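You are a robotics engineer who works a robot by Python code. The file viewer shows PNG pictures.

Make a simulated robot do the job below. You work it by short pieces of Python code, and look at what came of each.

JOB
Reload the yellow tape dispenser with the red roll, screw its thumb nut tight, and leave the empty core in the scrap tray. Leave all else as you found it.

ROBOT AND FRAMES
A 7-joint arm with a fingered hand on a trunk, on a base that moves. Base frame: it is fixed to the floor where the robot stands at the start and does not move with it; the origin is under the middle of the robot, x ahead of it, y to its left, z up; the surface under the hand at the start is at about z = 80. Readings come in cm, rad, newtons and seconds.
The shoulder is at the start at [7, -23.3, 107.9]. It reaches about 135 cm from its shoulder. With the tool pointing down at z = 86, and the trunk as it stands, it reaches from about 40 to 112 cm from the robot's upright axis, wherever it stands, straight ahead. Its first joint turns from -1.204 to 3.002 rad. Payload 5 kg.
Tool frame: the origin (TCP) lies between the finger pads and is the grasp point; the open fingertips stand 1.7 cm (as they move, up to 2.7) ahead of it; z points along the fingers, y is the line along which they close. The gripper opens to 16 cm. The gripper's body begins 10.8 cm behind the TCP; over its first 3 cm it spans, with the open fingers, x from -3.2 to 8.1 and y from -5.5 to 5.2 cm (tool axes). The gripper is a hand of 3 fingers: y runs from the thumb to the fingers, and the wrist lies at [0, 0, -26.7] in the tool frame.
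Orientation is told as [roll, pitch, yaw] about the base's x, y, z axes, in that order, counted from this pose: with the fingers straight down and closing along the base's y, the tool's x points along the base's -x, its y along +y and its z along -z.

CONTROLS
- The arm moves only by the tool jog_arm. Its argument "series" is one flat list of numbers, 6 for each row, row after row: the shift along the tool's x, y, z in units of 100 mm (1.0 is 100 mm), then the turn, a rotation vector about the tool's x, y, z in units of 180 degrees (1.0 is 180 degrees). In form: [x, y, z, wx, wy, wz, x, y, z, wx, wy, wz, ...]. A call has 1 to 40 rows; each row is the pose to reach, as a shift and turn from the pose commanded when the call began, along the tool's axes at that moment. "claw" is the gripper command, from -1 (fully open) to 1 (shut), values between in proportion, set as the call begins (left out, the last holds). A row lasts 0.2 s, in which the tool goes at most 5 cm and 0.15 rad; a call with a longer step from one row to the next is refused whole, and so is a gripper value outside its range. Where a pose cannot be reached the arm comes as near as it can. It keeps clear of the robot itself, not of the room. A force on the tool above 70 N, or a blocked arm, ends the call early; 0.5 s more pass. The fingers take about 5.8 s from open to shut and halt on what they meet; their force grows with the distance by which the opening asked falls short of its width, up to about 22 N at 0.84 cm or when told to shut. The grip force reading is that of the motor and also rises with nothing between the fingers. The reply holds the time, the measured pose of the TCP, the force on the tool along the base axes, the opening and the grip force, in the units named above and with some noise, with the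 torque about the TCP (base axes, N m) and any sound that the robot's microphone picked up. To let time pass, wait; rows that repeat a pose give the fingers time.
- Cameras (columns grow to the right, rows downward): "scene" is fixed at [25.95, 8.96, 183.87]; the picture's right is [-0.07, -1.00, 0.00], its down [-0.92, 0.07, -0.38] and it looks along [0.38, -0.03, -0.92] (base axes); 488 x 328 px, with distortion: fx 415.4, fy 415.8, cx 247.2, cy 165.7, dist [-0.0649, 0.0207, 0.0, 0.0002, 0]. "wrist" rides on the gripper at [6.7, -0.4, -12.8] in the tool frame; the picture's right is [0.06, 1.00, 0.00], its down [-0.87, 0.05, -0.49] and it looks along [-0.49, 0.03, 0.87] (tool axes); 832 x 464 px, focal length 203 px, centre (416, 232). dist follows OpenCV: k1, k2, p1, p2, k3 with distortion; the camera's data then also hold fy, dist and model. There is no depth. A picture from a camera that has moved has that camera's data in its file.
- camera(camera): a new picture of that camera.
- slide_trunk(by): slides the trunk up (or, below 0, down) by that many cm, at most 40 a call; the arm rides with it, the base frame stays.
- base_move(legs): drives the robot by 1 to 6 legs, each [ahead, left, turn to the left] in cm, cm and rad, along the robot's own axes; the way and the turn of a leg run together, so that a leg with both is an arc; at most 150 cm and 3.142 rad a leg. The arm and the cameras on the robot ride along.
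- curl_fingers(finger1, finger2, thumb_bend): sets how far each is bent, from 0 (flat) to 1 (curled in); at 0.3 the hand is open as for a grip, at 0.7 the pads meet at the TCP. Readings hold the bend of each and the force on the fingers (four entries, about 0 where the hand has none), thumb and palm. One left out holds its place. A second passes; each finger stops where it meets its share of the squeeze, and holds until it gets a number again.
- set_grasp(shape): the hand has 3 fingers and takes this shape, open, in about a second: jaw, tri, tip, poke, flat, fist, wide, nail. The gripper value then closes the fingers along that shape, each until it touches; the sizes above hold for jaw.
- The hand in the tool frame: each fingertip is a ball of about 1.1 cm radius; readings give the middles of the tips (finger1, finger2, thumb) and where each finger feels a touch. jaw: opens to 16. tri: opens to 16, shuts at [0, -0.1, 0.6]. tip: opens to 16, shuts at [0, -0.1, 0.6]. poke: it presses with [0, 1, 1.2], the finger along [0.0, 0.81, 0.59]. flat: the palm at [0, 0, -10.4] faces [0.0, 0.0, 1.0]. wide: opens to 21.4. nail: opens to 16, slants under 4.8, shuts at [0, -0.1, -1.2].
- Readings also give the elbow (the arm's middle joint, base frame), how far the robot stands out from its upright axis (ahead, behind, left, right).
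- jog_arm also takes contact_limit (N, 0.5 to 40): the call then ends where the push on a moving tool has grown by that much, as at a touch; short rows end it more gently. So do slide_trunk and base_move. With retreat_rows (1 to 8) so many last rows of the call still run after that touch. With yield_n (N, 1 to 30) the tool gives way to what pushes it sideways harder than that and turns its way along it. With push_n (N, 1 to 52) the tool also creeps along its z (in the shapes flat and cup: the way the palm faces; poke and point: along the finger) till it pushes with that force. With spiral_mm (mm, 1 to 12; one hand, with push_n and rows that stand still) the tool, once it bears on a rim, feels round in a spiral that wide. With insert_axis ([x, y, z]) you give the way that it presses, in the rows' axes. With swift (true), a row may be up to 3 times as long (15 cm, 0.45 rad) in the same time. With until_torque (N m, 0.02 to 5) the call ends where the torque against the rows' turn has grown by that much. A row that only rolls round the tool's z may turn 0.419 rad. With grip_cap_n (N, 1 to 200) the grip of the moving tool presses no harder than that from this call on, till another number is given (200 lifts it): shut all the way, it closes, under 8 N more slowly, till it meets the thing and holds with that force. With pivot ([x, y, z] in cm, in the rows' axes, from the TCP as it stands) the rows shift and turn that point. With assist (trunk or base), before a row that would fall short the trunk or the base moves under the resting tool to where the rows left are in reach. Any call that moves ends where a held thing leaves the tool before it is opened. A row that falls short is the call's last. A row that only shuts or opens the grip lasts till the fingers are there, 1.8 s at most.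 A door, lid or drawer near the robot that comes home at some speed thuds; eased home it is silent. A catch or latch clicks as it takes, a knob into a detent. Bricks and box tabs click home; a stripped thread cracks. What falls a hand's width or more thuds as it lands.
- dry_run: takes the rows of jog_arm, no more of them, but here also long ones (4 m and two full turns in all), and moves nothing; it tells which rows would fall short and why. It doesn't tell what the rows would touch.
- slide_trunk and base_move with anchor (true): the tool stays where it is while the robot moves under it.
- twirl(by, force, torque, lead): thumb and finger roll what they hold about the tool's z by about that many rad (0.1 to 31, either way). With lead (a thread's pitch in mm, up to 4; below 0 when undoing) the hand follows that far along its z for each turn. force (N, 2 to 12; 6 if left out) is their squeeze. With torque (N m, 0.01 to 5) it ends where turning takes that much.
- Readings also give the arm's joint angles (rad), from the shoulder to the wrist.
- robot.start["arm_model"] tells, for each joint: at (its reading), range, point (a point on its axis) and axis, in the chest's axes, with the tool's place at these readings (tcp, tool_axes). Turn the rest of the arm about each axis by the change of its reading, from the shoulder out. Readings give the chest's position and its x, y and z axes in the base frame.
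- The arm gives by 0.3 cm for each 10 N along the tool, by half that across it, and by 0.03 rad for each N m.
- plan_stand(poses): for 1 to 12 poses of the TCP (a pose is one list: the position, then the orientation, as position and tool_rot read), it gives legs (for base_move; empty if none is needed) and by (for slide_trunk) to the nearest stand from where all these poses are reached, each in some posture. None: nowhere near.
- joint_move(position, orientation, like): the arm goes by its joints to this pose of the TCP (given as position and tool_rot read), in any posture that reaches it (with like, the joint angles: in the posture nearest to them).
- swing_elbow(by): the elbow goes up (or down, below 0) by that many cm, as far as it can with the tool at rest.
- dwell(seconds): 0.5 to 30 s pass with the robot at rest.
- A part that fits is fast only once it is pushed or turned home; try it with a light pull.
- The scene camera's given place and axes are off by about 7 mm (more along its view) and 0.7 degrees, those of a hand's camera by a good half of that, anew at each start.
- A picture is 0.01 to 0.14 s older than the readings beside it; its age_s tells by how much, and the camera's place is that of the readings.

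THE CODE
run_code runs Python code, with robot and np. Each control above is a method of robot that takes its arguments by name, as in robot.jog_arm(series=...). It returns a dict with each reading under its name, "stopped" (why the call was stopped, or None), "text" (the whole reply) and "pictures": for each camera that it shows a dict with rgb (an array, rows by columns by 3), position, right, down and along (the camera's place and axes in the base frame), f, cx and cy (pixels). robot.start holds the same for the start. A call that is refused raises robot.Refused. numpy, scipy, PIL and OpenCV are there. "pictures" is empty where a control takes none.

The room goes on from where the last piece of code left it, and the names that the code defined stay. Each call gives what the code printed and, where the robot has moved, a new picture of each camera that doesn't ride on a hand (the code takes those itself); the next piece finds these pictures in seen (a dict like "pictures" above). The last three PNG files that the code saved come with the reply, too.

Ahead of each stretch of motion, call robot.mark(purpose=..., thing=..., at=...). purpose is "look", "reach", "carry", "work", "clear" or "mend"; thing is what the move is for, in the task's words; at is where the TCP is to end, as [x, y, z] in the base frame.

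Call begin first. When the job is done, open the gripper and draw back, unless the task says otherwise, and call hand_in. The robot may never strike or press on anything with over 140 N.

Request:
begin()

```text
The code runs in /workdir/runs/start0.
clock: 0.0
position: [49.89, -52.31, 103.36]
tool_rot: [0.0, 0.001, 0.001]
ft_force: [0.0, -0.7, -0.3]
ft_torque: [-0.01, 0.02, 0.03]
opening: 15.98
grasp_force: 0.1
shape: jaw
bend: [0.3, 0.3, 0.3]
finger forces: [0.1, 0.0, 0.0, 0.0, 0.0, 0.0]
fingertips: [[1.49, 9.04, 0.74], [-1.48, 8.96, 0.72], [0.01, -9.22, 0.5]]
joint angles: [0.051, 2.204, 0.204, 2.157, -1.384, 0.653, 0.702]
elbow: [8.93, -68.21, 142.21]
trunk travel left (down, up): [-46.9, 47.1]
robot x, y, heading: [0.23, -0.01, 0.001]
stands out: [56.1, 28.0, 28.0, 79.1]
chest position: [0.1, -0.62, 107.81]
chest axes: [[1.0, 0.0, -0.002], [0.0, 1.0, 0.0053], [0.002, -0.0053, 1.0]]
at 0 s; pictures: scene
```

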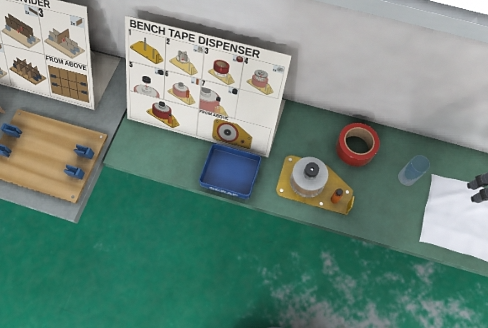

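```python
from PIL import Image
import cv2, json
print(robot.start.keys())
print(robot.start['arm_model'])
r=robot.camera(camera='scene'); p=r['pictures']['scene']
print({k:v for k,v in p.items() if k!='rgb'})
ims=[robot.camera(camera='scene')['pictures']['scene']['rgb'].astype(float) for i in range(12)]
S0=np.mean(ims,0)
im=Image.fromarray(S0.astype(np.uint8))
im.crop((115,5,300,165)).resize((1295,1120),Image.LANCZOS).save('a.png')
im.crop((190,105,445,235)).resize((1530,780),Image.LANCZOS).save('b.png')
r=robot.camera(camera='wrist'); w=r['pictures']['wrist']
print({k:v for k,v in w.items() if k!='rgb'})
Image.fromarray(w['rgb']).save('c.png')
print(r['text'])
```

```text
dict_keys(['stopped', 'text', 'clock', 'position', 'tool_rot', 'ft_force', 'ft_torque', 'opening', 'grasp_force', 'shape', 'bend', 'finger forces', 'fingertips', 'joint angles', 'elbow', 'trunk travel left (down, up)', 'robot x, y, heading', 'stands out', 'chest position', 'chest axes', 'pictures', 'arm_model'])
{'at': [0.05096, 2.20418, 0.20473, 2.1574, -1.38405, 0.65258, 0.70092], 'range': [[-1.15192, 2.96706], [-0.40143, 2.56563], [-2.56563, 2.56563], [0.03491, 2.51327], [-1.46608, 1.46608], [-2.00713, 2.00713], [-3.00197, 3.00197]], 'point': [[6.79, -13.95, 0.14], [6.79, -22.75, 0.19], [6.26, -36.27, 10.22], [8.68, -67.38, 34.43], [45.57, -46.5, 30.36], [49.28, -50.95, 22.93], [49.3, -51.01, 17.43]], 'axis': [[0.0, -1.0, 0.0053], [-0.9986, -0.0003, -0.0529], [-0.0313, -0.8029, 0.5953], [-0.2448, 0.5836, 0.7742], [0.5103, -0.6014, 0.6147], [0.7646, 0.6444, -0.0043], [0.0028, -0.0101, -0.9999]], 'slides': [False, False, False, False, False, False, False], 'tcp': [49.36, -51.22, -3.74], 'tool_axes': [[-1.0, 0.0006, -0.0028], [0.0006, 0.9999, -0.0101], [0.0028, -0.0101, -0.9999]]}
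{'position': array([ 25.95,   8.96, 183.87]), 'right': array([-0.0724, -0.9974,  0.    ]), 'down': array([-0.9217,  0.0669, -0.382 ]), 'along': array([ 0.381 , -0.0277, -0.9242]), 'f': 415.4, 'cx': 247.2, 'cy': 165.7, 'fy': 415.8, 'dist': array([-0.0649,  0.0207,  0.    ,  0.0002,  0.    ]), 'model': 'radial', 'age_s': 0.014}
{'position': array([ 43.14, -52.78, 116.06]), 'right': array([-0.062 ,  0.9981,  0.0015]), 'down': array([0.8693, 0.0532, 0.4913]), 'along': array([ 0.4903,  0.0316, -0.871 ]), 'f': 202.9, 'cx': 416.0, 'cy': 232.0, 'age_s': 0.047}
taken
at 0 s; pictures: a.png, b.png, c.png
```

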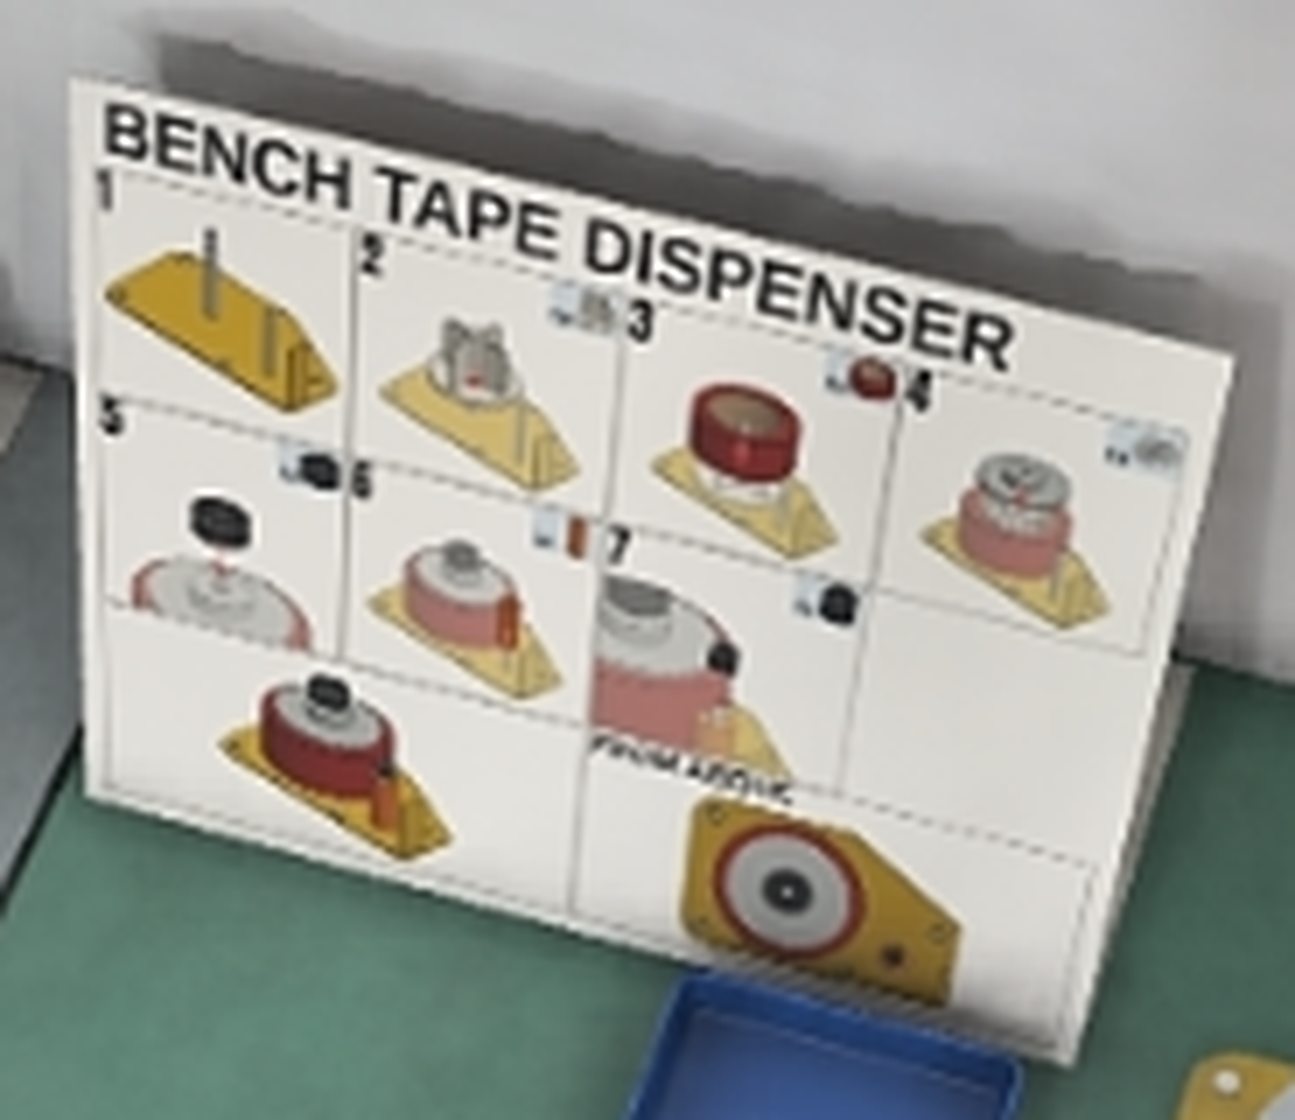

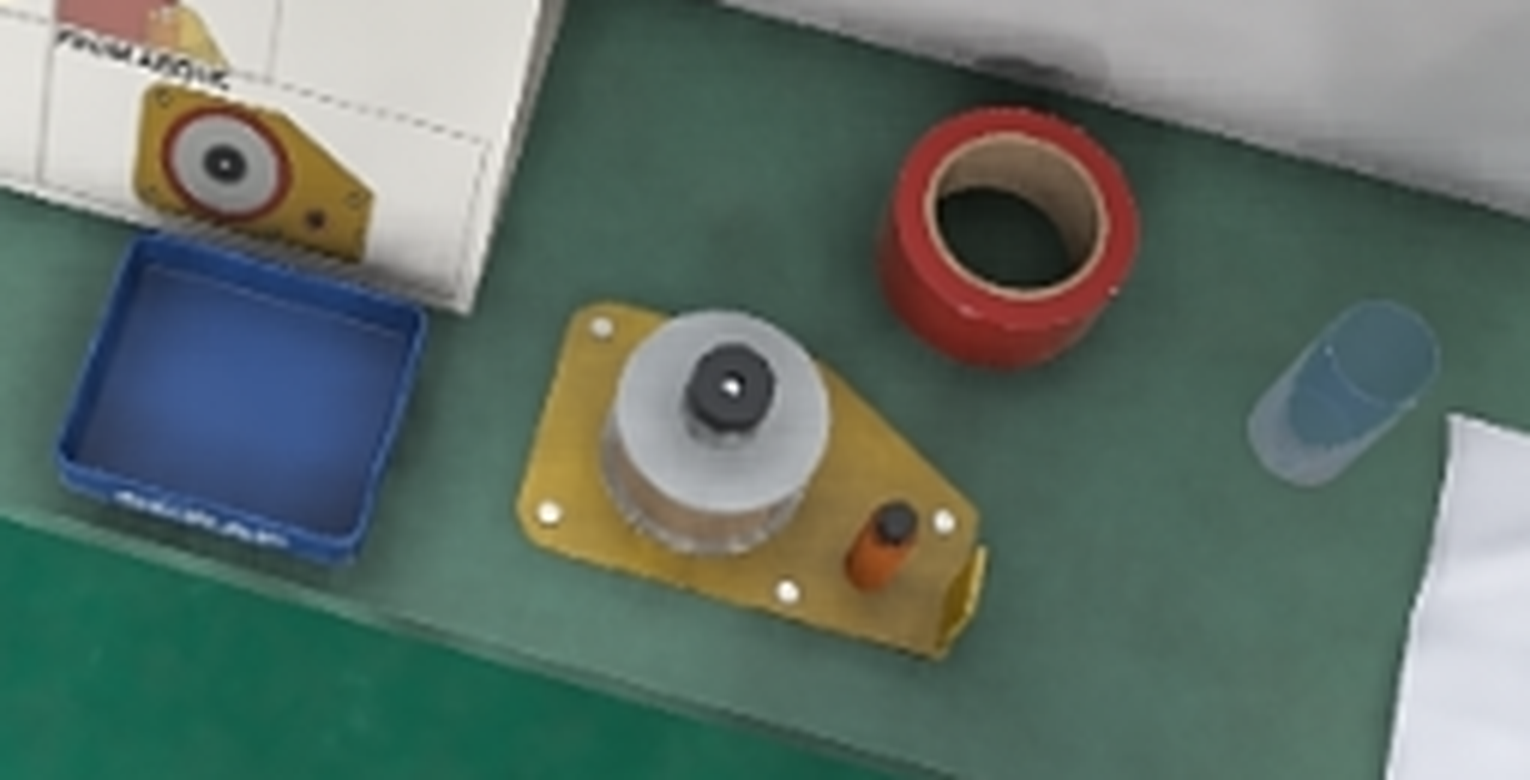

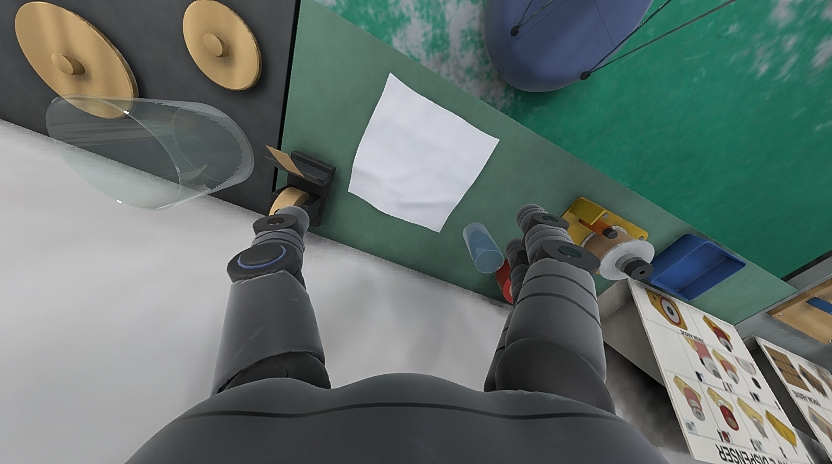

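```python
from scipy.spatial.transform import Rotation as Rot
SC=dict(p); SC['rgb']=S0.astype(np.uint8)
W0=w
def ray(c,u,v):
    if 'dist' in c:
        K=np.array([[c['f'],0,c['cx']],[0,c['fy'],c['cy']],[0,0,1]])
        x,y=cv2.undistortPoints(np.array([[[u,v]]],float),K,np.array(c['dist']))[0,0]
    else:
        x=(u-c['cx'])/c['f']; y=(v-c['cy'])/c['f']
    d=np.array(c['along'])+x*np.array(c['right'])+y*np.array(c['down'])
    return np.array(c['position']),d/np.linalg.norm(d)
def onz(c,u,v,z):
    o,d=ray(c,u,v); return o+d*(z-o[2])/d[2]
def proj(c,P):
    P=np.atleast_2d(P)-np.array(c['position'])
    z=P@c['along']; x=P@c['right']/z; y=P@c['down']/z
    if 'dist' in c:
        k1,k2,p1,p2,k3=c['dist']; r2=x*x+y*y; f=1+k1*r2+k2*r2*r2
        x,y=x*f+2*p1*x*y+p2*(r2+2*x*x), y*f+p1*(r2+2*y*y)+2*p2*x*y
    return np.c_[c['cx']+c['f']*x,c['cy']+c.get('fy',c['f'])*y]
def tri(rays):
    A=np.zeros((3,3));b=np.zeros(3)
    for o,d in rays:
        M=np.eye(3)-np.outer(d,d);A+=M;b+=M@o
    P=np.linalg.solve(A,b)
    return P,[np.linalg.norm(np.cross(P-o,d)) for o,d in rays]
np.set_printoptions(precision=2,suppress=True,linewidth=150)
def B(x,y): return (190+x/6-0.5,105+y/6-0.5)
for n,(x,y,z) in dict(s1=(601,327,80.5),s2=(548,512,80.5),s3=(787,592,80.5),s4=(944,521,80.5),nut=(732,386,90),disc=(722,410,87),discL=(615,410,87),discR=(829,410,87),roll=(1016,214,85),rollL=(892,214,85),rollR=(1140,214,85),rollIL=(934,214,85),rollIR=(1100,214,85),t1=(140,232,83),t2=(428,312,83),t3=(355,545,83),t4=(58,462,83),cup=(1300,440,80),edge1=(0,515,80),edge2=(940,775,80),wall1=(720,0,80),wall2=(1530,215,80),cloth=(1450,415,80),cloth2=(1388,778,80),brd=(470,313,80),roller=(896,522,87)).items():
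    print(n,onz(SC,*B(x,y),z))
def crop(c,box,s,name):
    im=Image.fromarray(c['rgb'] if isinstance(c,dict) else c)
    im.crop(box).resize((int((box[2]-box[0])*s),int((box[3]-box[1])*s)),Image.LANCZOS).save(name)
def avgcam(name,n=8):
    ps=[robot.camera(camera=name)['pictures'][name] for i in range(n)]
    c=dict(ps[-1]); c['rgb']=np.mean([q['rgb'].astype(float) for q in ps],0).round().astype(np.uint8)
    for k in ['position','right','down','along']: c[k]=np.mean([q[k] for q in ps],0)
    return c
W0=avgcam('wrist')
crop(W0,(540,180,760,320),6,'a.png')
crop(W0,(620,270,832,464),6,'b.png')
crop(SC,(0,0,488,328),3,'c.png')
```

```text
s1 [69.69 -5.77 80.5 ]
s2 [61.08 -2.47 80.5 ]
s3 [ 56.67 -12.44  80.5 ]
s4 [ 59.38 -19.8   80.5 ]
nut [62.69 -9.45 90.  ]
disc [62.82 -9.48 87.  ]
discL [63.14 -5.01 87.  ]
discR [ 62.49 -13.96  87.  ]
roll [ 71.87 -24.1   85.  ]
rollL [ 72.26 -18.59  85.  ]
rollR [ 71.48 -29.64  85.  ]
rollIL [ 72.13 -20.45  85.  ]
rollIR [ 71.61 -27.85  85.  ]
t1 [74.74 14.68 83.  ]
t2 [69.9   2.14 83.  ]
t3 [59.35  6.16 83.  ]
t4 [64.02 18.66 83.  ]
cup [ 62.14 -36.67  80.  ]
edge1 [62.85 21.58 80.  ]
edge2 [ 48.28 -17.94  80.  ]
wall1 [ 86.53 -13.49  80.  ]
wall2 [ 72.45 -50.12  80.  ]
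cloth [ 62.82 -43.83  80.  ]
cloth2 [ 46.63 -37.16  80.  ]
brd [71.02  0.03 80.  ]
roller [ 57.38 -16.    87.  ]
at 0 s; pictures: a.png, b.png, c.png
```

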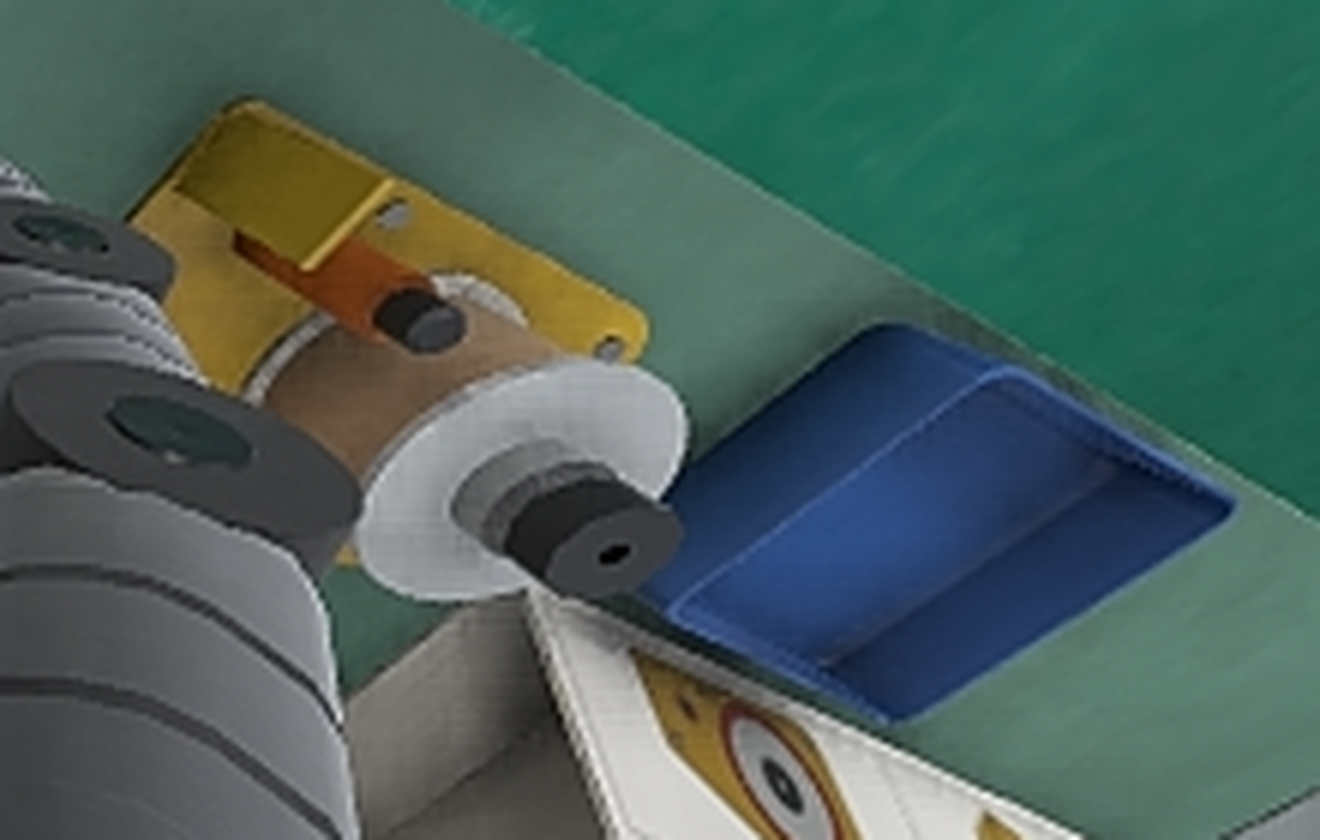

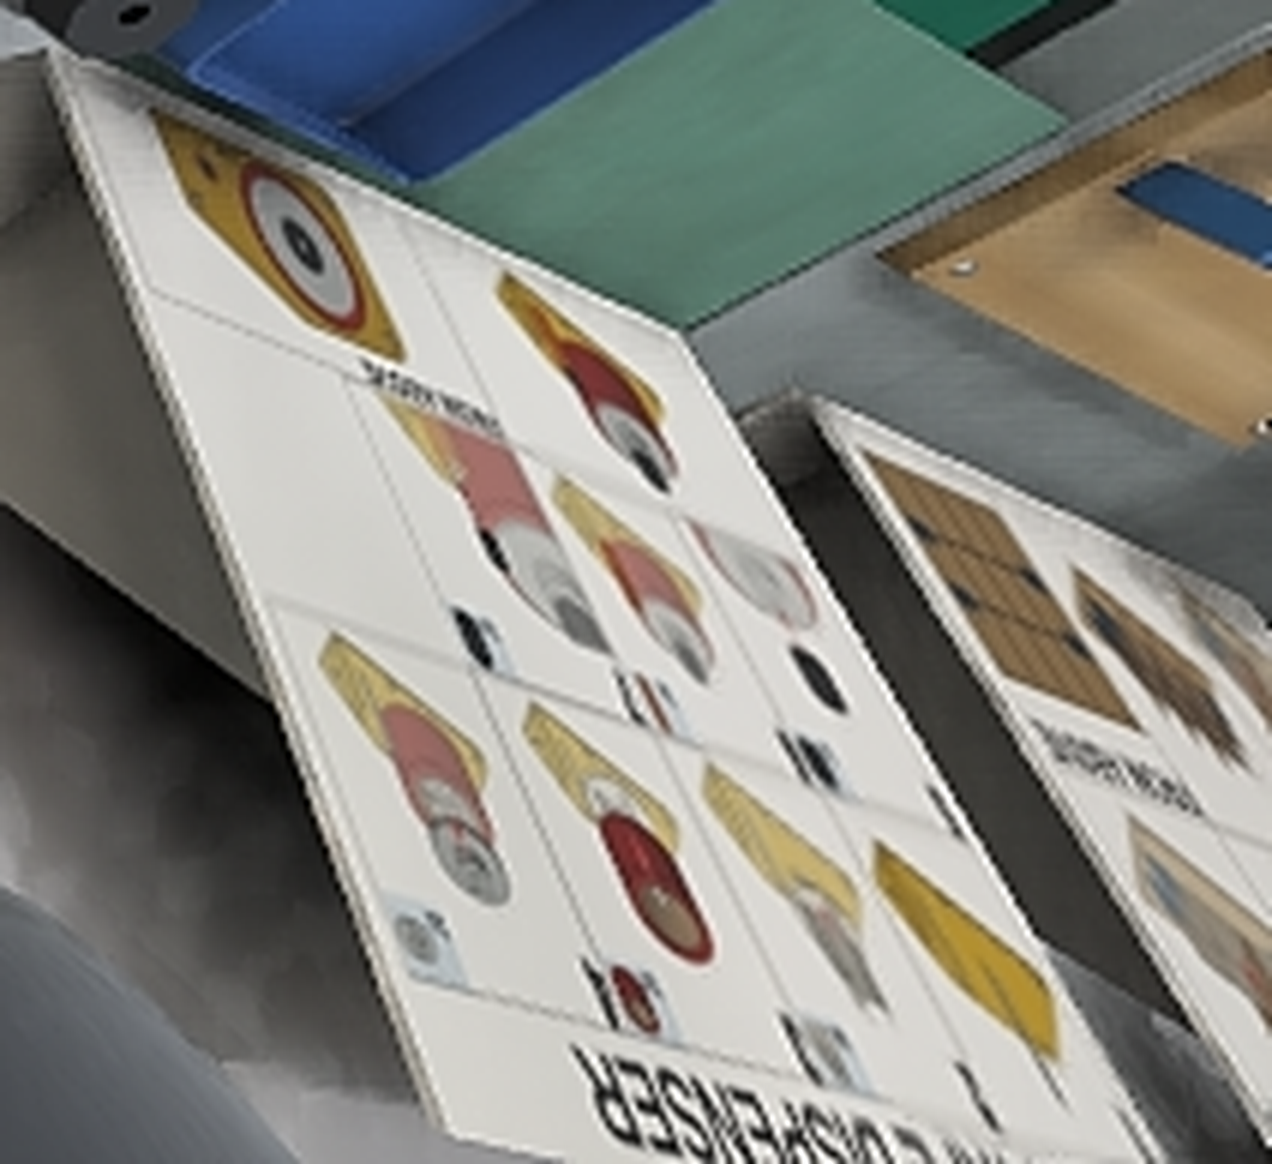

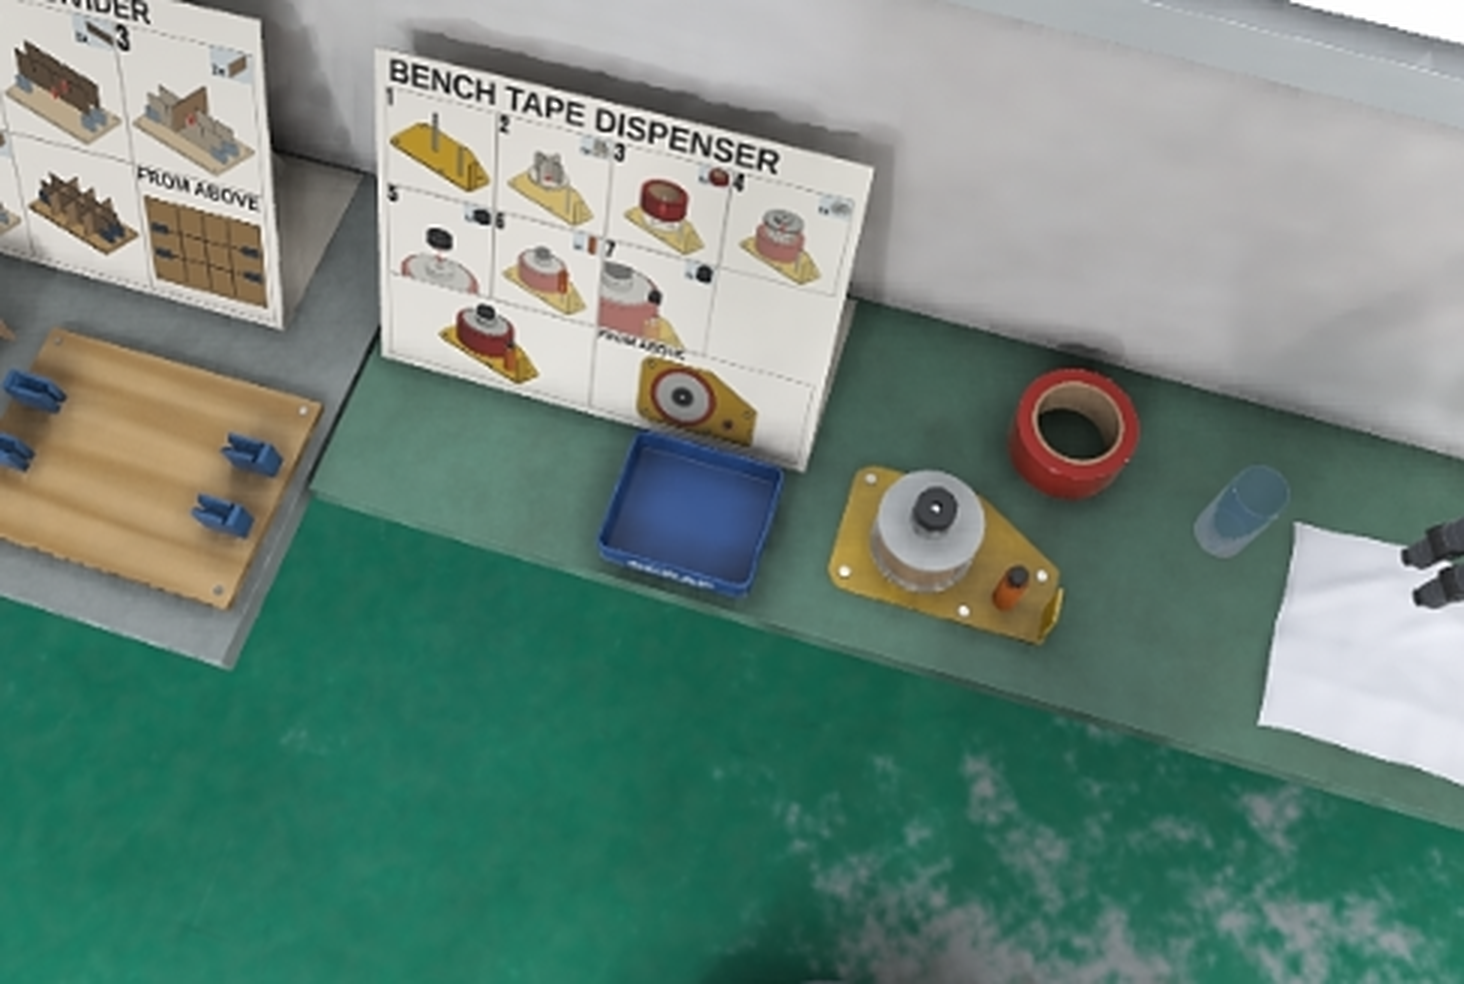

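```python
def A(x,y): return (540+x/6-0.5,180+y/6-0.5)
for n,(b,a) in dict(nut=((731,386),(614,551)),roller=((897,521),(437,325)),s2=((548,512),(611,350)),s3=((787,592),(396,212)),disc=((722,410),(521,480)),t2=((425,314),(673,612)),t3=((355,545),(1003,368)),t4=((60,462),(1235,507)),t1=((142,234),(893,722)),brd=((470,313),(528,590))).items():
    print(n,*tri([ray(SC,*B(*b)),ray(W0,*A(*a))]))
print('board top right',*tri([ray(SC,874/3-.5,168/3-.5),ray(W0,620+443/6-.5,270+1135/6-.5)]))
print('board bot left',*tri([ray(SC,382/3-.5,355/3-.5),ray(W0,620+680/6-.5,270+333/6-.5)]))
print('cup top',*tri([ray(SC,*B(1383,352)),ray(W0,489,261)]))
print('cloth',*tri([ray(SC,*B(1450,415)),ray(W0,439,232)]))
print('cloth2',*tri([ray(SC,1258/3-.5,724/3-.5),ray(W0,499,140)]))
print(robot.jog_arm.__doc__, robot.twirl.__doc__)
print([x for x in dir(robot) if not x.startswith('_')])
```

```text
nut [ 64.38 -10.11  87.25] [np.float64(0.5887798949997138), np.float64(0.588779894999689)]
roller [ 58.57 -16.72  84.7 ] [np.float64(0.3825562396631624), np.float64(0.3825562396631557)]
s2 [62.25 -2.76 78.48] [np.float64(0.46058174675756053), np.float64(0.4605817467575663)]
s3 [ 57.71 -12.97  78.17] [np.float64(0.332109075173628), np.float64(0.33210907517360894)]
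disc [ 64.35 -10.13  84.07] [np.float64(0.3961034781643326), np.float64(0.3961034781643317)]
t2 [71.12  2.02 81.75] [np.float64(0.7151655831391005), np.float64(0.7151655831390973)]
t3 [60.29  6.07 81.85] [np.float64(0.5305128953998209), np.float64(0.5305128953998294)]
t4 [65.15 18.62 81.85] [np.float64(0.66239595155812), np.float64(0.6623959515581151)]
t1 [76.13 14.5  81.69] [np.float64(0.804204637873714), np.float64(0.8042046378736785)]
brd [72.36 -0.28 79.1 ] [np.float64(0.8942450335585819), np.float64(0.8942450335586153)]
board top right [ 86.19  -6.06 105.3 ] [np.float64(1.0265040545237312), np.float64(1.0265040545237418)]
board bot left [87.46 39.26 79.11] [np.float64(0.8300568172514777), np.float64(0.8300568172514836)]
cup top [ 63.92 -38.32  87.08] [np.float64(0.5636992737596851), np.float64(0.563699273759663)]
cloth [ 64.72 -46.05  76.13] [np.float64(0.5220296057292171), np.float64(0.5220296057292169)]
cloth2 [ 45.65 -37.76  76.54] [np.float64(0.045923144595248794), np.float64(0.045923144595259494)]
None None
['Refused', 'start']
at 0 s; pictures: none, as the robot has not moved
```

```python
R0=np.diag([-1.,1,-1])
def Rm(rpy): return Rot.from_euler('xyz',rpy).as_matrix()@R0
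LAST=dict(robot.start)
def show(r,keys=('clock','position','tool_rot','ft_force','ft_torque','opening','grasp_force','finger forces','fingertips','joint angles')):
    global LAST
    LAST=r
    print(r['text'])
def pose(): return np.array(LAST['position'],float),Rm(LAST['tool_rot'])
def mkrows(wps,step=3.0,astep=0.1,start=None,smooth=True,ease=True):
    # wps: list of (pos, rpy); a flowing path through them
    p0,Ra=start if start is not None else pose()
    P=[p0];V=[np.zeros(3)]
    for q,rpy in wps:
        P.append(np.array(q,float)); V.append(Rot.from_matrix(Ra.T@Rm(rpy)).as_rotvec() if rpy is not None else V[-1])
    X=np.c_[np.array(P)/step,np.array(V)/astep]
    if smooth and len(X)>2:
        Y=[X[0]]
        for i in range(1,len(X)-1):
            a,b,c=X[i-1],X[i],X[i+1]
            la,lc=np.linalg.norm(a-b),np.linalg.norm(c-b)
            rr=min((smooth if smooth is not True else 3.0)/step,la*.45,lc*.45)
            s,e=b+(a-b)/la*rr,b+(c-b)/lc*rr
            for t in np.linspace(0,1,9): Y.append((1-t)**2*s+2*t*(1-t)*b+t*t*e)
        Y.append(X[-1]); X=np.array(Y)
    d=np.diff(X,axis=0); L=np.r_[0,np.cumsum(np.maximum(np.linalg.norm(d[:,:3],axis=1),np.linalg.norm(d[:,3:],axis=1))+1e-9)]
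    n=max(1,int(np.ceil(L[-1])))
    wt=np.ones(n)
    if ease and n>=2: wt=np.r_[0.5,np.ones(n-1),0.5]
    s=np.cumsum(wt)/wt.sum()*L[-1]
    Z=np.array([np.interp(s,L,X[:,k]) for k in range(6)]).T
    rows=np.c_[((Z[:,:3]*step-p0)@Ra)/10,Z[:,3:]*astep/np.pi]
    return rows
def go(wps,step=3.0,astep=0.1,hold=0,smooth=True,ease=True,start=None,**kw):
    rows=mkrows(wps,step,astep,start=start,smooth=smooth,ease=ease)
    if hold: rows=np.r_[rows,np.repeat(rows[-1:],hold,0)]
    r=robot.jog_arm(series=[float(x) for x in rows.ravel()],**kw); show(r); return r
def dry(wps,**kw):
    rows=mkrows(wps,**kw); print(robot.dry_run(series=[float(x) for x in rows.ravel()])['text'])
def claw(op): return float(1-2*op/16)
for yaw in (0,-0.35,0.6,-1.2):
    o=[0,0,yaw]
    dry([([64.3,-10,98],o),([64.3,-10,82],o),([64.3,-10,94],o),([68,10,94],o),([68,10,82],o),([73,-25,94],o),([73,-25,81],o),([56,-29,80],o)],step=8,astep=.3,smooth=False)
```

```text
would fall short: row 10, 11, 12, 13, 14, 15, 16, 17 (row 10: joint 1, 2, 5 at its end (1 is at the shoulder); short by 4.3 cm and 0.0 rad; another posture of the arm reaches the last pose; with assist the robot looks for a place from which the rows are in reach)
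fingertips at the last pose, as now bent (base frame): [[54.3, -19.9, 79.4], [57.3, -19.9, 79.4], [55.8, -38.1, 79.6]]
would fall short: row 10, 11, 12, 13, 14, 15, 16, 17 (row 10: joint 1, 2, 5 at its end (1 is at the shoulder); short by 4.3 cm and 0.0 rad; another posture of the arm reaches the last pose; with assist the robot looks for a place from which the rows are in reach)
fingertips at the last pose, as now bent (base frame): [[57.5, -20.0, 79.4], [60.3, -21.0, 79.4], [52.7, -37.6, 79.6]]
would fall short: row 10, 11, 12, 13, 14, 15, 16, 17 (row 10: joint 1, 2, 5 at its end (1 is at the shoulder); short by 4.3 cm and 0.0 rad; another posture of the arm reaches the last pose; with assist the robot looks for a place from which the rows are in reach)
fingertips at the last pose, as now bent (base frame): [[49.5, -22.3, 79.4], [52.0, -20.6, 79.4], [61.0, -36.5, 79.6]]
would fall short: row 10, 11, 12, 13, 14, 15, 16, 17 (row 10: joint 1, 2, 5 at its end (1 is at the shoulder); short by 4.3 cm and 0.0 rad; another posture of the arm reaches the last pose; with assist the robot looks for a place from which the rows are in reach)
fingertips at the last pose, as now bent (base frame): [[63.7, -24.3, 79.4], [64.8, -27.1, 79.4], [47.3, -32.2, 79.6]]
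at 0 s; pictures: scene
```

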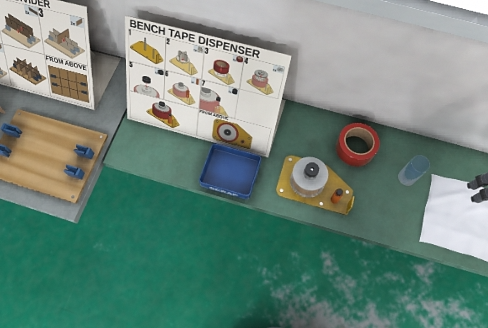

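```python
AM=robot.start['arm_model']
def fk(q,chest=None,axes=None):
    chest=np.array(LAST['chest position'] if chest is None else chest); axes=np.array(LAST['chest axes'] if axes is None else axes).T
    T=np.eye(4); pts=[]
    for i in range(7):
        a=np.array(AM['axis'][i]);a/=np.linalg.norm(a);pt=np.array(AM['point'][i])
        pts.append((T@np.r_[pt,1])[:3])
        Ri=Rot.from_rotvec(a*(q[i]-AM['at'][i])).as_matrix();Ti=np.eye(4);Ti[:3,:3]=Ri;Ti[:3,3]=pt-Ri@pt
        T=T@Ti
    P=(T@np.r_[AM['tcp'],1])[:3];Rt=T[:3,:3]@np.array(AM['tool_axes']).T
    return chest+axes@P,axes@Rt,np.array([chest+axes@x for x in pts])
print(fk(LAST['joint angles']))
from scipy.optimize import minimize
lo,hi=np.array(AM['range']).T
def best(P,rpy,dz=0,dxy=(0,0),q0=None):
    ch=np.array(LAST['chest position'])+[dxy[0],dxy[1],dz]
    def eq(x):
        p_,R_,_=fk(x[:7],ch); return np.r_[(p_-P)/30,Rot.from_matrix(R_@Rm(rpy).T).as_rotvec()]
    x0=np.r_[LAST['joint angles'] if q0 is None else q0,0]
    s=minimize(lambda x:-x[7],x0,constraints=[dict(type='eq',fun=eq),dict(type='ineq',fun=lambda x:np.r_[x[:7]-lo-x[7],hi-x[:7]-x[7]])],method='SLSQP')
    return s.x,s.success,fk(s.x[:7],ch)[2][3]
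for dz in (0,15,30):
    for P in ([64.3,-10,98],[64.3,-10,86],[68,10,92],[68,10,81],[73,-25,81],[56,-29,80]):
        print(dz,P,*best(np.array(P),[0,0,-.35],dz))
o=[0,0,-.35]
for P in ([64.3,-10,98],[64.3,-10,86],[68,10,92],[68,10,81]):
    dry([(P,o)])
print(robot.plan_stand(poses=[list(P)+o for P in ([64.3,-10,98],[64.3,-10,86],[68,10,92],[68,10,81],[73,-25,81],[56,-29,80])])['text'])
```

```text
(array([ 49.45, -51.84, 103.68]), array([[-1.,  0.,  0.],
       [ 0.,  1., -0.],
       [-0., -0., -1.]]), array([[  6.89, -14.57, 107.86],
       [  6.89, -23.37, 107.87],
       [  6.38, -36.95, 117.82],
       [  8.85, -68.19, 141.86],
       [ 45.74, -47.31, 137.82],
       [ 49.43, -51.73, 130.35],
       [ 49.44, -51.75, 124.85]]))
0 [64.3, -10, 98] [-0.98  2.58  1.38  2.01 -1.48  0.5   1.77 -0.01] True [ 48.42 -50.33 134.63]
0 [64.3, -10, 86] [-1.15  2.56  1.34  2.07 -1.41  0.31  1.83  0.  ] True [ 52.05 -50.93 127.09]
0 [68, 10, 92] [-1.23  2.92  1.55  1.75 -1.56  0.34  1.87 -0.35] True [ 59.27 -32.07 126.54]
0 [68, 10, 81] [-1.41  2.92  1.55  1.77 -1.56  0.16  1.9  -0.35] True [ 61.73 -32.29 116.86]
0 [73, -25, 81] [-1.03  2.45  0.98  1.91 -1.22  0.31  1.5   0.12] True [ 46.72 -56.93 129.2 ]
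0 [56, -29, 80] [-0.95  2.22  0.98  2.32 -1.27  0.21  1.67  0.2 ] True [ 37.82 -66.15 127.4 ]
15 [64.3, -10, 98] [-1.16  2.57  1.28  2.08 -1.35  0.27  1.84 -0.01] True [ 52.44 -50.61 141.62]
15 [64.3, -10, 86] [-1.21  2.63  1.07  2.07 -1.15  0.12  1.86 -0.06] True [ 54.83 -48.15 138.86]
15 [68, 10, 92] [-1.47  2.92  1.56  1.77 -1.56  0.09  1.89 -0.35] True [ 62.21 -32.28 128.17]
15 [68, 10, 81] [-1.52  2.93  1.37  1.75 -1.38  0.02  1.89 -0.37] True [ 62.54 -31.49 125.1 ]
15 [73, -25, 81] [-1.12  2.54  0.75  1.89 -0.94  0.18  1.54  0.03] True [ 51.12 -53.11 140.95]
15 [56, -29, 80] [-0.99  2.41  0.57  2.27 -0.86 -0.02  1.66  0.16] True [ 44.77 -59.43 143.68]
30 [64.3, -10, 98] [-1.23  2.65  1.02  2.06 -1.1   0.09  1.86 -0.08] True [ 55.56 -47.29 152.95]
30 [64.3, -10, 86] [-1.32  2.74  0.84  1.99 -0.9  -0.03  1.84 -0.17] True [ 58.59 -42.98 148.4 ]
30 [68, 10, 92] [-1.53  2.94  1.3   1.73 -1.31 -0.    1.88 -0.38] True [ 62.67 -30.8  139.09]
30 [68, 10, 81] [-1.58  3.    1.13  1.65 -1.13 -0.05  1.85 -0.43] True [ 62.93 -28.04 135.48]
30 [73, -25, 81] [-1.27  2.68  0.54  1.79 -0.66  0.1   1.58 -0.11] True [ 56.66 -46.63 150.11]
30 [56, -29, 80] [-1.19  2.61  0.36  2.14 -0.53 -0.16  1.65 -0.04] True [ 53.78 -50.8  152.61]
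would fall short: row 17 (row 17: joint 2, 5 at its end (1 is at the shoulder); short by 0.6 cm and 0.0 rad; another posture of the arm reaches the last pose; with assist the robot looks for a place from which the rows are in reach)
fingertips at the last pose, as now bent (base frame): [[65.8, -1.0, 97.4], [68.7, -2.0, 97.4], [61.0, -18.6, 97.6]]
every row is in reach
fingertips at the last pose, as now bent (base frame): [[65.8, -1.0, 85.4], [68.7, -2.0, 85.4], [61.0, -18.6, 85.6]]
would fall short: row 16, 17, 18, 19, 20, 21, 22, 23 (row 16: joint 2, 5 at its end (1 is at the shoulder); short by 1.1 cm and 0.017 rad; another posture of the arm reaches the last pose; with assist the robot looks for a place from which the rows are in reach)
fingertips at the last pose, as now bent (base frame): [[69.6, 19.0, 91.4], [72.4, 18.0, 91.4], [64.7, 1.4, 91.6]]
would fall short: row 17, 18, 19, 20, 21, 22, 23, 24 (row 17: joint 1, 2, 5 at its end (1 is at the shoulder); short by 1.8 cm and 0.017 rad; another posture of the arm reaches the last pose; with assist the robot looks for a place from which the rows are in reach)
fingertips at the last pose, as now bent (base frame): [[69.6, 19.0, 80.4], [72.4, 18.0, 80.4], [64.7, 1.4, 80.6]]
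legs: []
by: 0.0
at 0 s; pictures: scene
```

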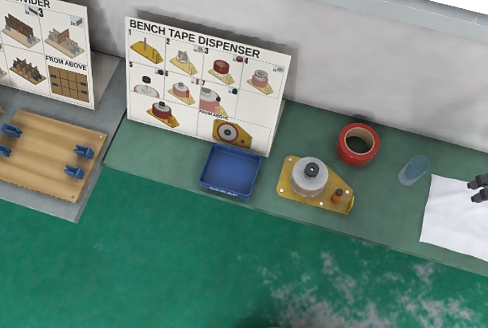

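```python
for th in (0.5,0.6,0.7):
    Rz=Rot.from_euler('z',-th).as_matrix()
    for P in ([64.3,-10,98],[64.3,-10,86],[68,10,92],[68,10,81],[73,-25,81],[73,-25,94],[56,-29,79]):
        x,ok,el=best(Rz@np.array(P),[0,0,.3-th]); el=Rz.T@el
        print(th,P,x,ok,el,'wall gap',round(float((np.array([88,-14])-el[:2])@[.933,-.358]),1))
crop(W0,(0,0,832,464),1.8,'a.png')
```

```text
0.5 [64.3, -10, 98] [-0.23  2.22  0.49  2.29 -1.25  0.59  1.26  0.22] True [ 48.   -50.03 141.71] wall gap 24.4
0.5 [64.3, -10, 86] [-0.54  2.06  0.66  2.35 -1.31  0.33  1.31  0.16] True [ 55.67 -51.32 130.86] wall gap 16.8
0.5 [68, 10, 92] [-0.83  2.4   1.02  2.1  -1.3   0.45  1.46  0.17] True [ 63.66 -32.49 135.81] wall gap 16.1
0.5 [68, 10, 81] [-0.98  2.39  0.98  2.13 -1.21  0.27  1.5   0.17] True [ 67.04 -30.94 130.24] wall gap 13.5
0.5 [73, -25, 81] [-0.18  2.07 -0.01  2.16 -1.11  0.29  0.9   0.35] True [ 48.48 -56.35 133.57] wall gap 21.7
0.5 [73, -25, 94] [-0.02  2.24 -0.03  2.13 -1.14  0.52  0.87  0.33] True [ 42.42 -53.87 142.37] wall gap 28.2
0.5 [56, -29, 79] [-0.13  2.57 -0.6   2.52 -0.39  0.16  0.98 -0.  ] True [ 40.54 -41.14 153.17] wall gap 34.6
0.6 [64.3, -10, 98] [-0.04  2.17  0.31  2.33 -1.29  0.59  1.25  0.18] True [ 48.62 -50.46 140.34] wall gap 23.7
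0.6 [64.3, -10, 86] [-0.3   1.97  0.43  2.39 -1.35  0.33  1.31  0.12] True [ 56.21 -51.71 129.23] wall gap 16.2
0.6 [68, 10, 92] [-0.67  2.33  0.83  2.15 -1.23  0.46  1.5   0.24] True [ 63.33 -32.09 138.1 ] wall gap 16.5
0.6 [68, 10, 81] [-0.88  2.29  0.86  2.18 -1.19  0.27  1.52  0.27] True [ 67.86 -30.7  131.  ] wall gap 12.8
0.6 [73, -25, 81] [ 0.11  2.04 -0.31  2.19 -1.14  0.27  0.88  0.32] True [ 48.21 -56.57 132.61] wall gap 21.9
0.6 [73, -25, 94] [ 0.18  2.24 -0.25  2.16 -1.14  0.52  0.85  0.32] True [ 42.05 -53.5  142.21] wall gap 28.7
0.6 [56, -29, 79] [-0.05  2.59 -0.79  2.54 -0.34  0.14  0.93 -0.02] True [ 41.08 -38.68 154.05] wall gap 34.9
0.7 [64.3, -10, 98] [ 0.19  2.15  0.08  2.37 -1.32  0.59  1.24  0.15] True [ 48.77 -50.65 139.08] wall gap 23.5
0.7 [64.3, -10, 86] [ 0.05  1.92  0.09  2.43 -1.39  0.33  1.3   0.08] True [ 56.25 -51.93 127.74] wall gap 16.0
0.7 [68, 10, 92] [-0.5   2.28  0.61  2.21 -1.18  0.47  1.52  0.29] True [ 62.9  -31.66 139.85] wall gap 17.1
0.7 [68, 10, 81] [-0.75  2.19  0.71  2.23 -1.19  0.26  1.54  0.28] True [ 68.58 -30.6  131.21] wall gap 12.2
0.7 [73, -25, 81] [ 0.4   2.07 -0.61  2.21 -1.17  0.26  0.85  0.3 ] True [ 47.61 -56.43 131.84] wall gap 22.5
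0.7 [73, -25, 94] [ 0.37  2.27 -0.46  2.18 -1.17  0.51  0.82  0.3 ] True [ 41.61 -53.24 141.49] wall gap 29.2
0.7 [56, -29, 79] [ 0.03  2.6  -0.99  2.55 -0.31  0.14  0.88 -0.04] True [ 41.25 -37.09 154.45] wall gap 35.3
at 0 s; pictures: a.png
```

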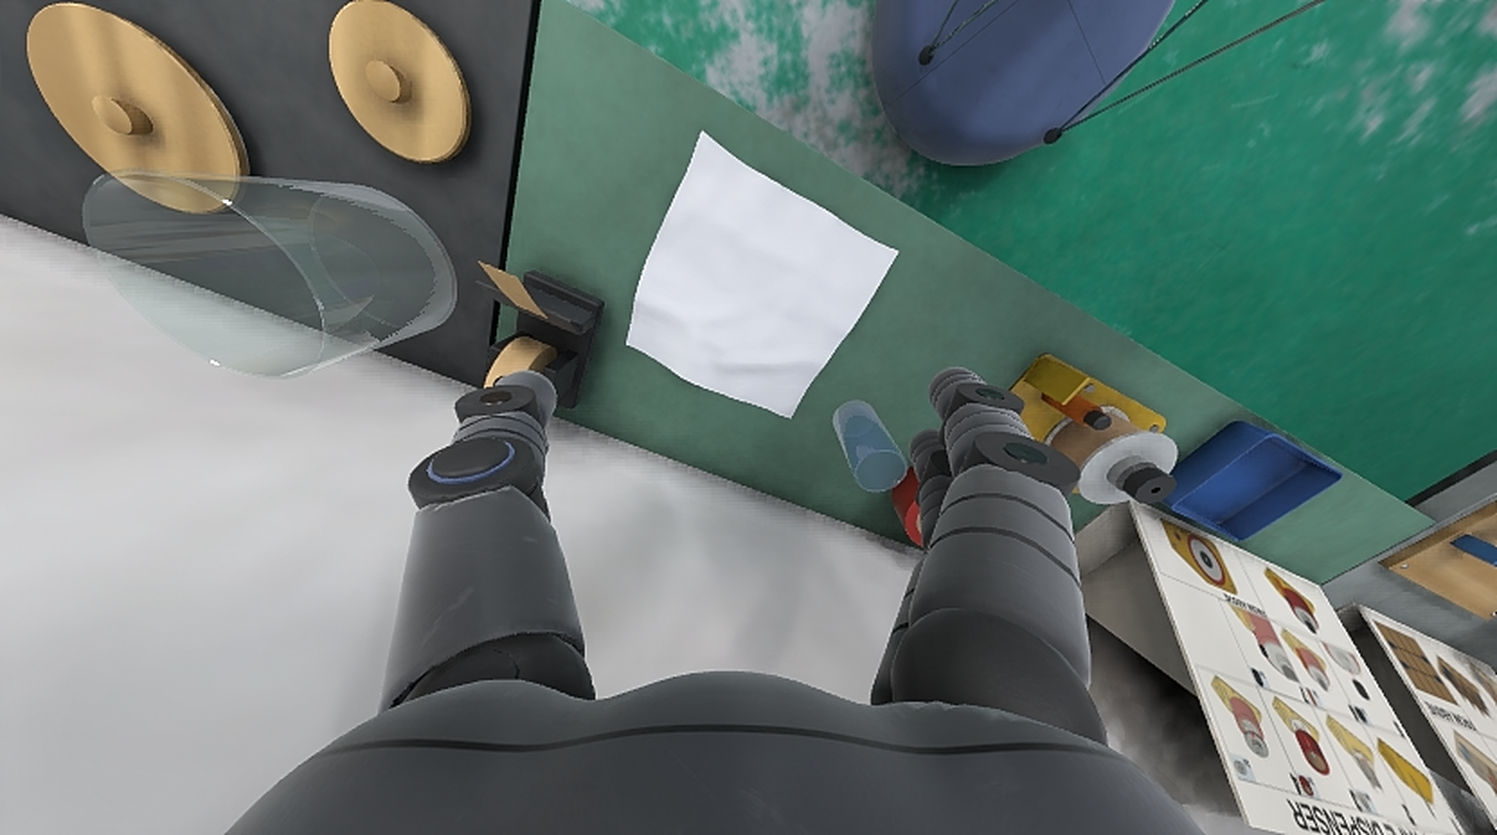

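```python
PP=([64.3,-10,98],[64.3,-10,82],[68,10,92],[68,10,81],[73,-25,81],[73,-25,94],[56,-29,79],[79,-12,79])
for (dx,dy,th) in ((0,30,0.2),(0,30,0.1),(0,35,0.1),(0,40,0),(0,25,.25),(-4,28,.2),(3,38,.05)):
    Rz=Rot.from_euler('z',-th).as_matrix(); b=np.array([dx,dy,0]); out=[]
    for P in PP:
        x,ok,el=best(Rz@(np.array(P)-b),[0,0,.3-th]); el=Rz.T@el+b
        out.append((round(float(x[7]),2),round(float((np.array([88,-14])-el[:2])@[.933,-.358]))))
    print(dx,dy,th,Rz.T@np.array(LAST['position'])+b,out)
for uv in ((400,30),(400,12),(470,8)):
    o_,d_=ray(SC,*uv); n=np.array([.933,-.358,0]); print(o_+d_*((np.array([88,-14,0])-o_)@n)/(d_@n))
```

```text
0 30 0.2 [ 59.29 -11.36 103.36] [(0.29, 50), (0.35, 43), (0.25, 37), (0.29, 32), (0.43, 42), (0.32, 47), (0.4, 55), (0.38, 35)]
0 30 0.1 [ 54.86 -17.07 103.36] [(0.27, 50), (0.38, 43), (0.19, 36), (0.2, 33), (0.39, 42), (0.3, 46), (0.42, 54), (0.3, 35)]
0 35 0.1 [ 54.86 -12.07 103.36] [(0.28, 54), (0.4, 47), (0.23, 40), (0.26, 36), (0.4, 45), (0.3, 49), (0.46, 57), (0.34, 38)]
0 40 0 [ 49.89 -12.31 103.36] [(0.26, 56), (0.37, 50), (0.19, 44), (0.22, 41), (0.36, 47), (0.27, 51), (0.46, 60), (0.25, 42)]
0 25 0.25 [ 61.28 -13.34 103.36] [(0.29, 47), (0.29, 38), (0.24, 33), (0.28, 28), (0.43, 39), (0.33, 44), (0.32, 52), (0.39, 32)]
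-4 28 0.2 [ 55.29 -13.36 103.36] [(0.28, 50), (0.39, 43), (0.21, 37), (0.25, 33), (0.41, 42), (0.31, 46), (0.44, 54), (0.35, 36)]
3 38 0.05 [ 55.44 -11.75 103.36] [(0.28, 55), (0.4, 48), (0.23, 41), (0.27, 37), (0.4, 46), (0.3, 49), (0.46, 58), (0.34, 39)]
[ 82.83 -27.47 115.05]
[ 83.41 -25.97 119.83]
[ 79.22 -36.89 124.82]
at 0 s; pictures: none, as the robot has not moved
```

```python
robot.mark(purpose='reach',thing='thumb nut',at=[64.3,-10.1,87.0])
r=robot.base_move(legs=[[3,28,0.2]]); show(r)
W1=avgcam('wrist'); print({k:v for k,v in W1.items() if k!='rgb'})
S1=avgcam('scene'); print({k:v for k,v in S1.items() if k!='rgb'})
crop(W1,(0,0,832,464),1.8,'a.png')
```

```text
clock: 2.3
position: [59.32, -14.07, 103.41]
tool_rot: [-0.001, 0.002, 0.195]
ft_force: [-0.1, -0.6, 0.2]
ft_torque: [-0.01, 0.05, 0.02]
opening: 15.99
grasp_force: 0.0
shape: jaw
bend: [0.3, 0.3, 0.3]
finger forces: [0.0, 0.0, 0.0, 0.0, 0.1, 0.0]
fingertips: [[1.44, 9.0, 0.63], [-1.46, 9.0, 0.6], [0.01, -9.22, 0.5]]
joint angles: [0.051, 2.204, 0.204, 2.157, -1.384, 0.653, 0.7]
elbow: [22.51, -37.57, 142.12]
trunk travel left (down, up): [-46.9, 47.1]
robot x, y, heading: [0.03, 27.81, 0.196]
stands out: [56.1, 28.0, 28.0, 79.0]
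chest position: [0.67, 27.06, 107.82]
chest axes: [[0.981, 0.1942, -0.0021], [-0.1942, 0.9809, 0.0049], [0.003, -0.0044, 1.0]]
{'position': array([ 52.81, -15.74, 116.26]), 'right': array([-0.25,  0.97, -0.  ]), 'down': array([0.84, 0.22, 0.49]), 'along': array([ 0.47,  0.12, -0.87]), 'f': 202.9, 'cx': 416.0, 'cy': 232.0, 'age_s': 0.018}
{'position': array([ 25.95,   8.96, 183.87]), 'right': array([-0.07, -1.  ,  0.  ]), 'down': array([-0.92,  0.07, -0.38]), 'along': array([ 0.38, -0.03, -0.92]), 'f': 415.4, 'cx': 247.2, 'cy': 165.7, 'fy': 415.8, 'dist': array([-0.06,  0.02,  0.  ,  0.  ,  0.  ]), 'model': 'radial', 'age_s': 0.017}
at 2 s; pictures: scene, a.png
```

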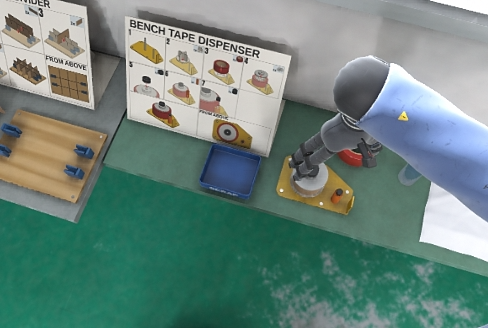

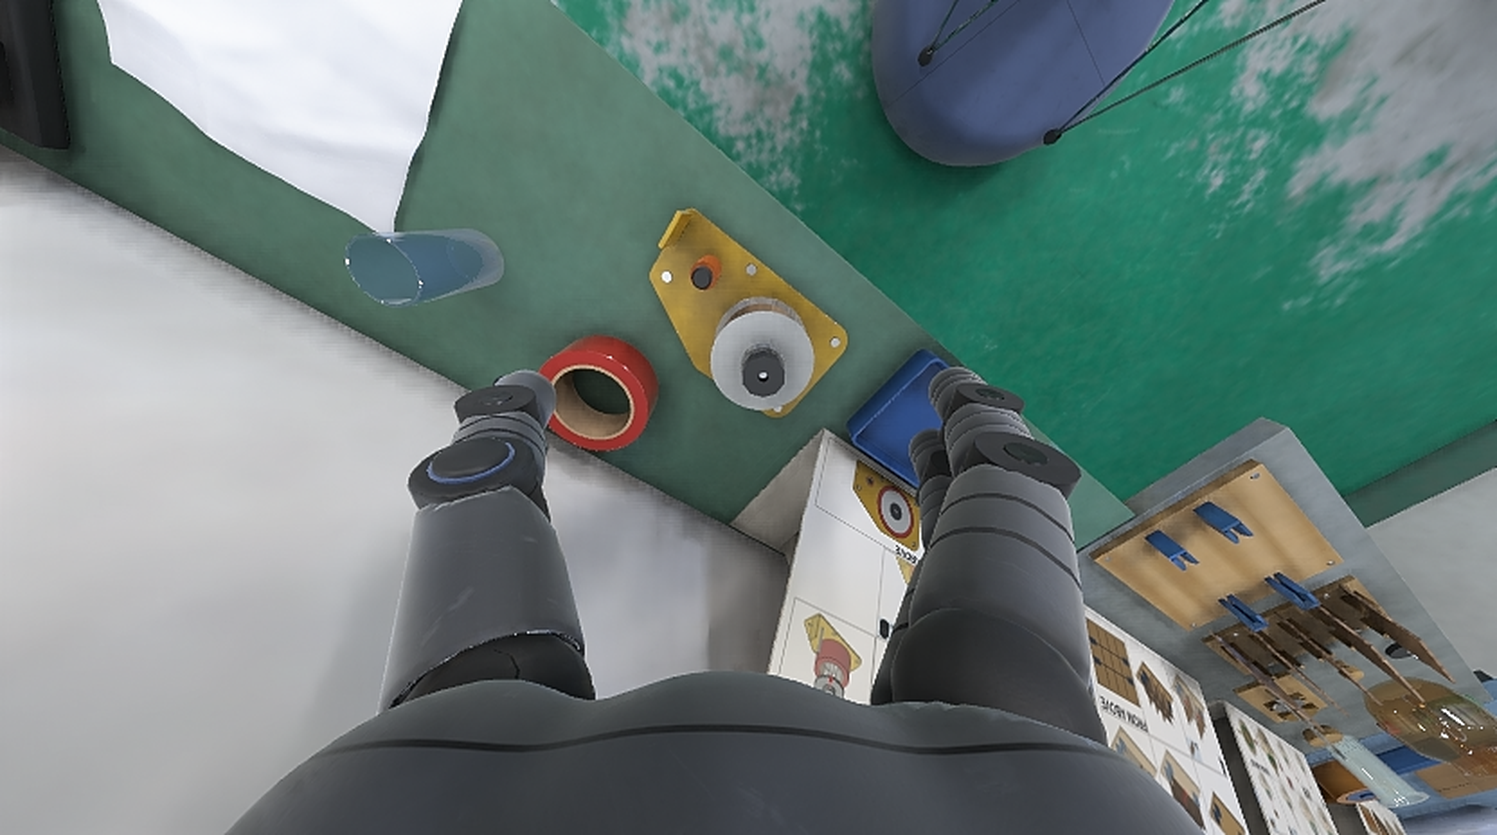

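```python
R1=r
crop(W1,(280,100,540,260),6,'a.png')
crop(S1,(270,100,400,220),8,'b.png')
```

```text
at 2 s; pictures: a.png, b.png
```

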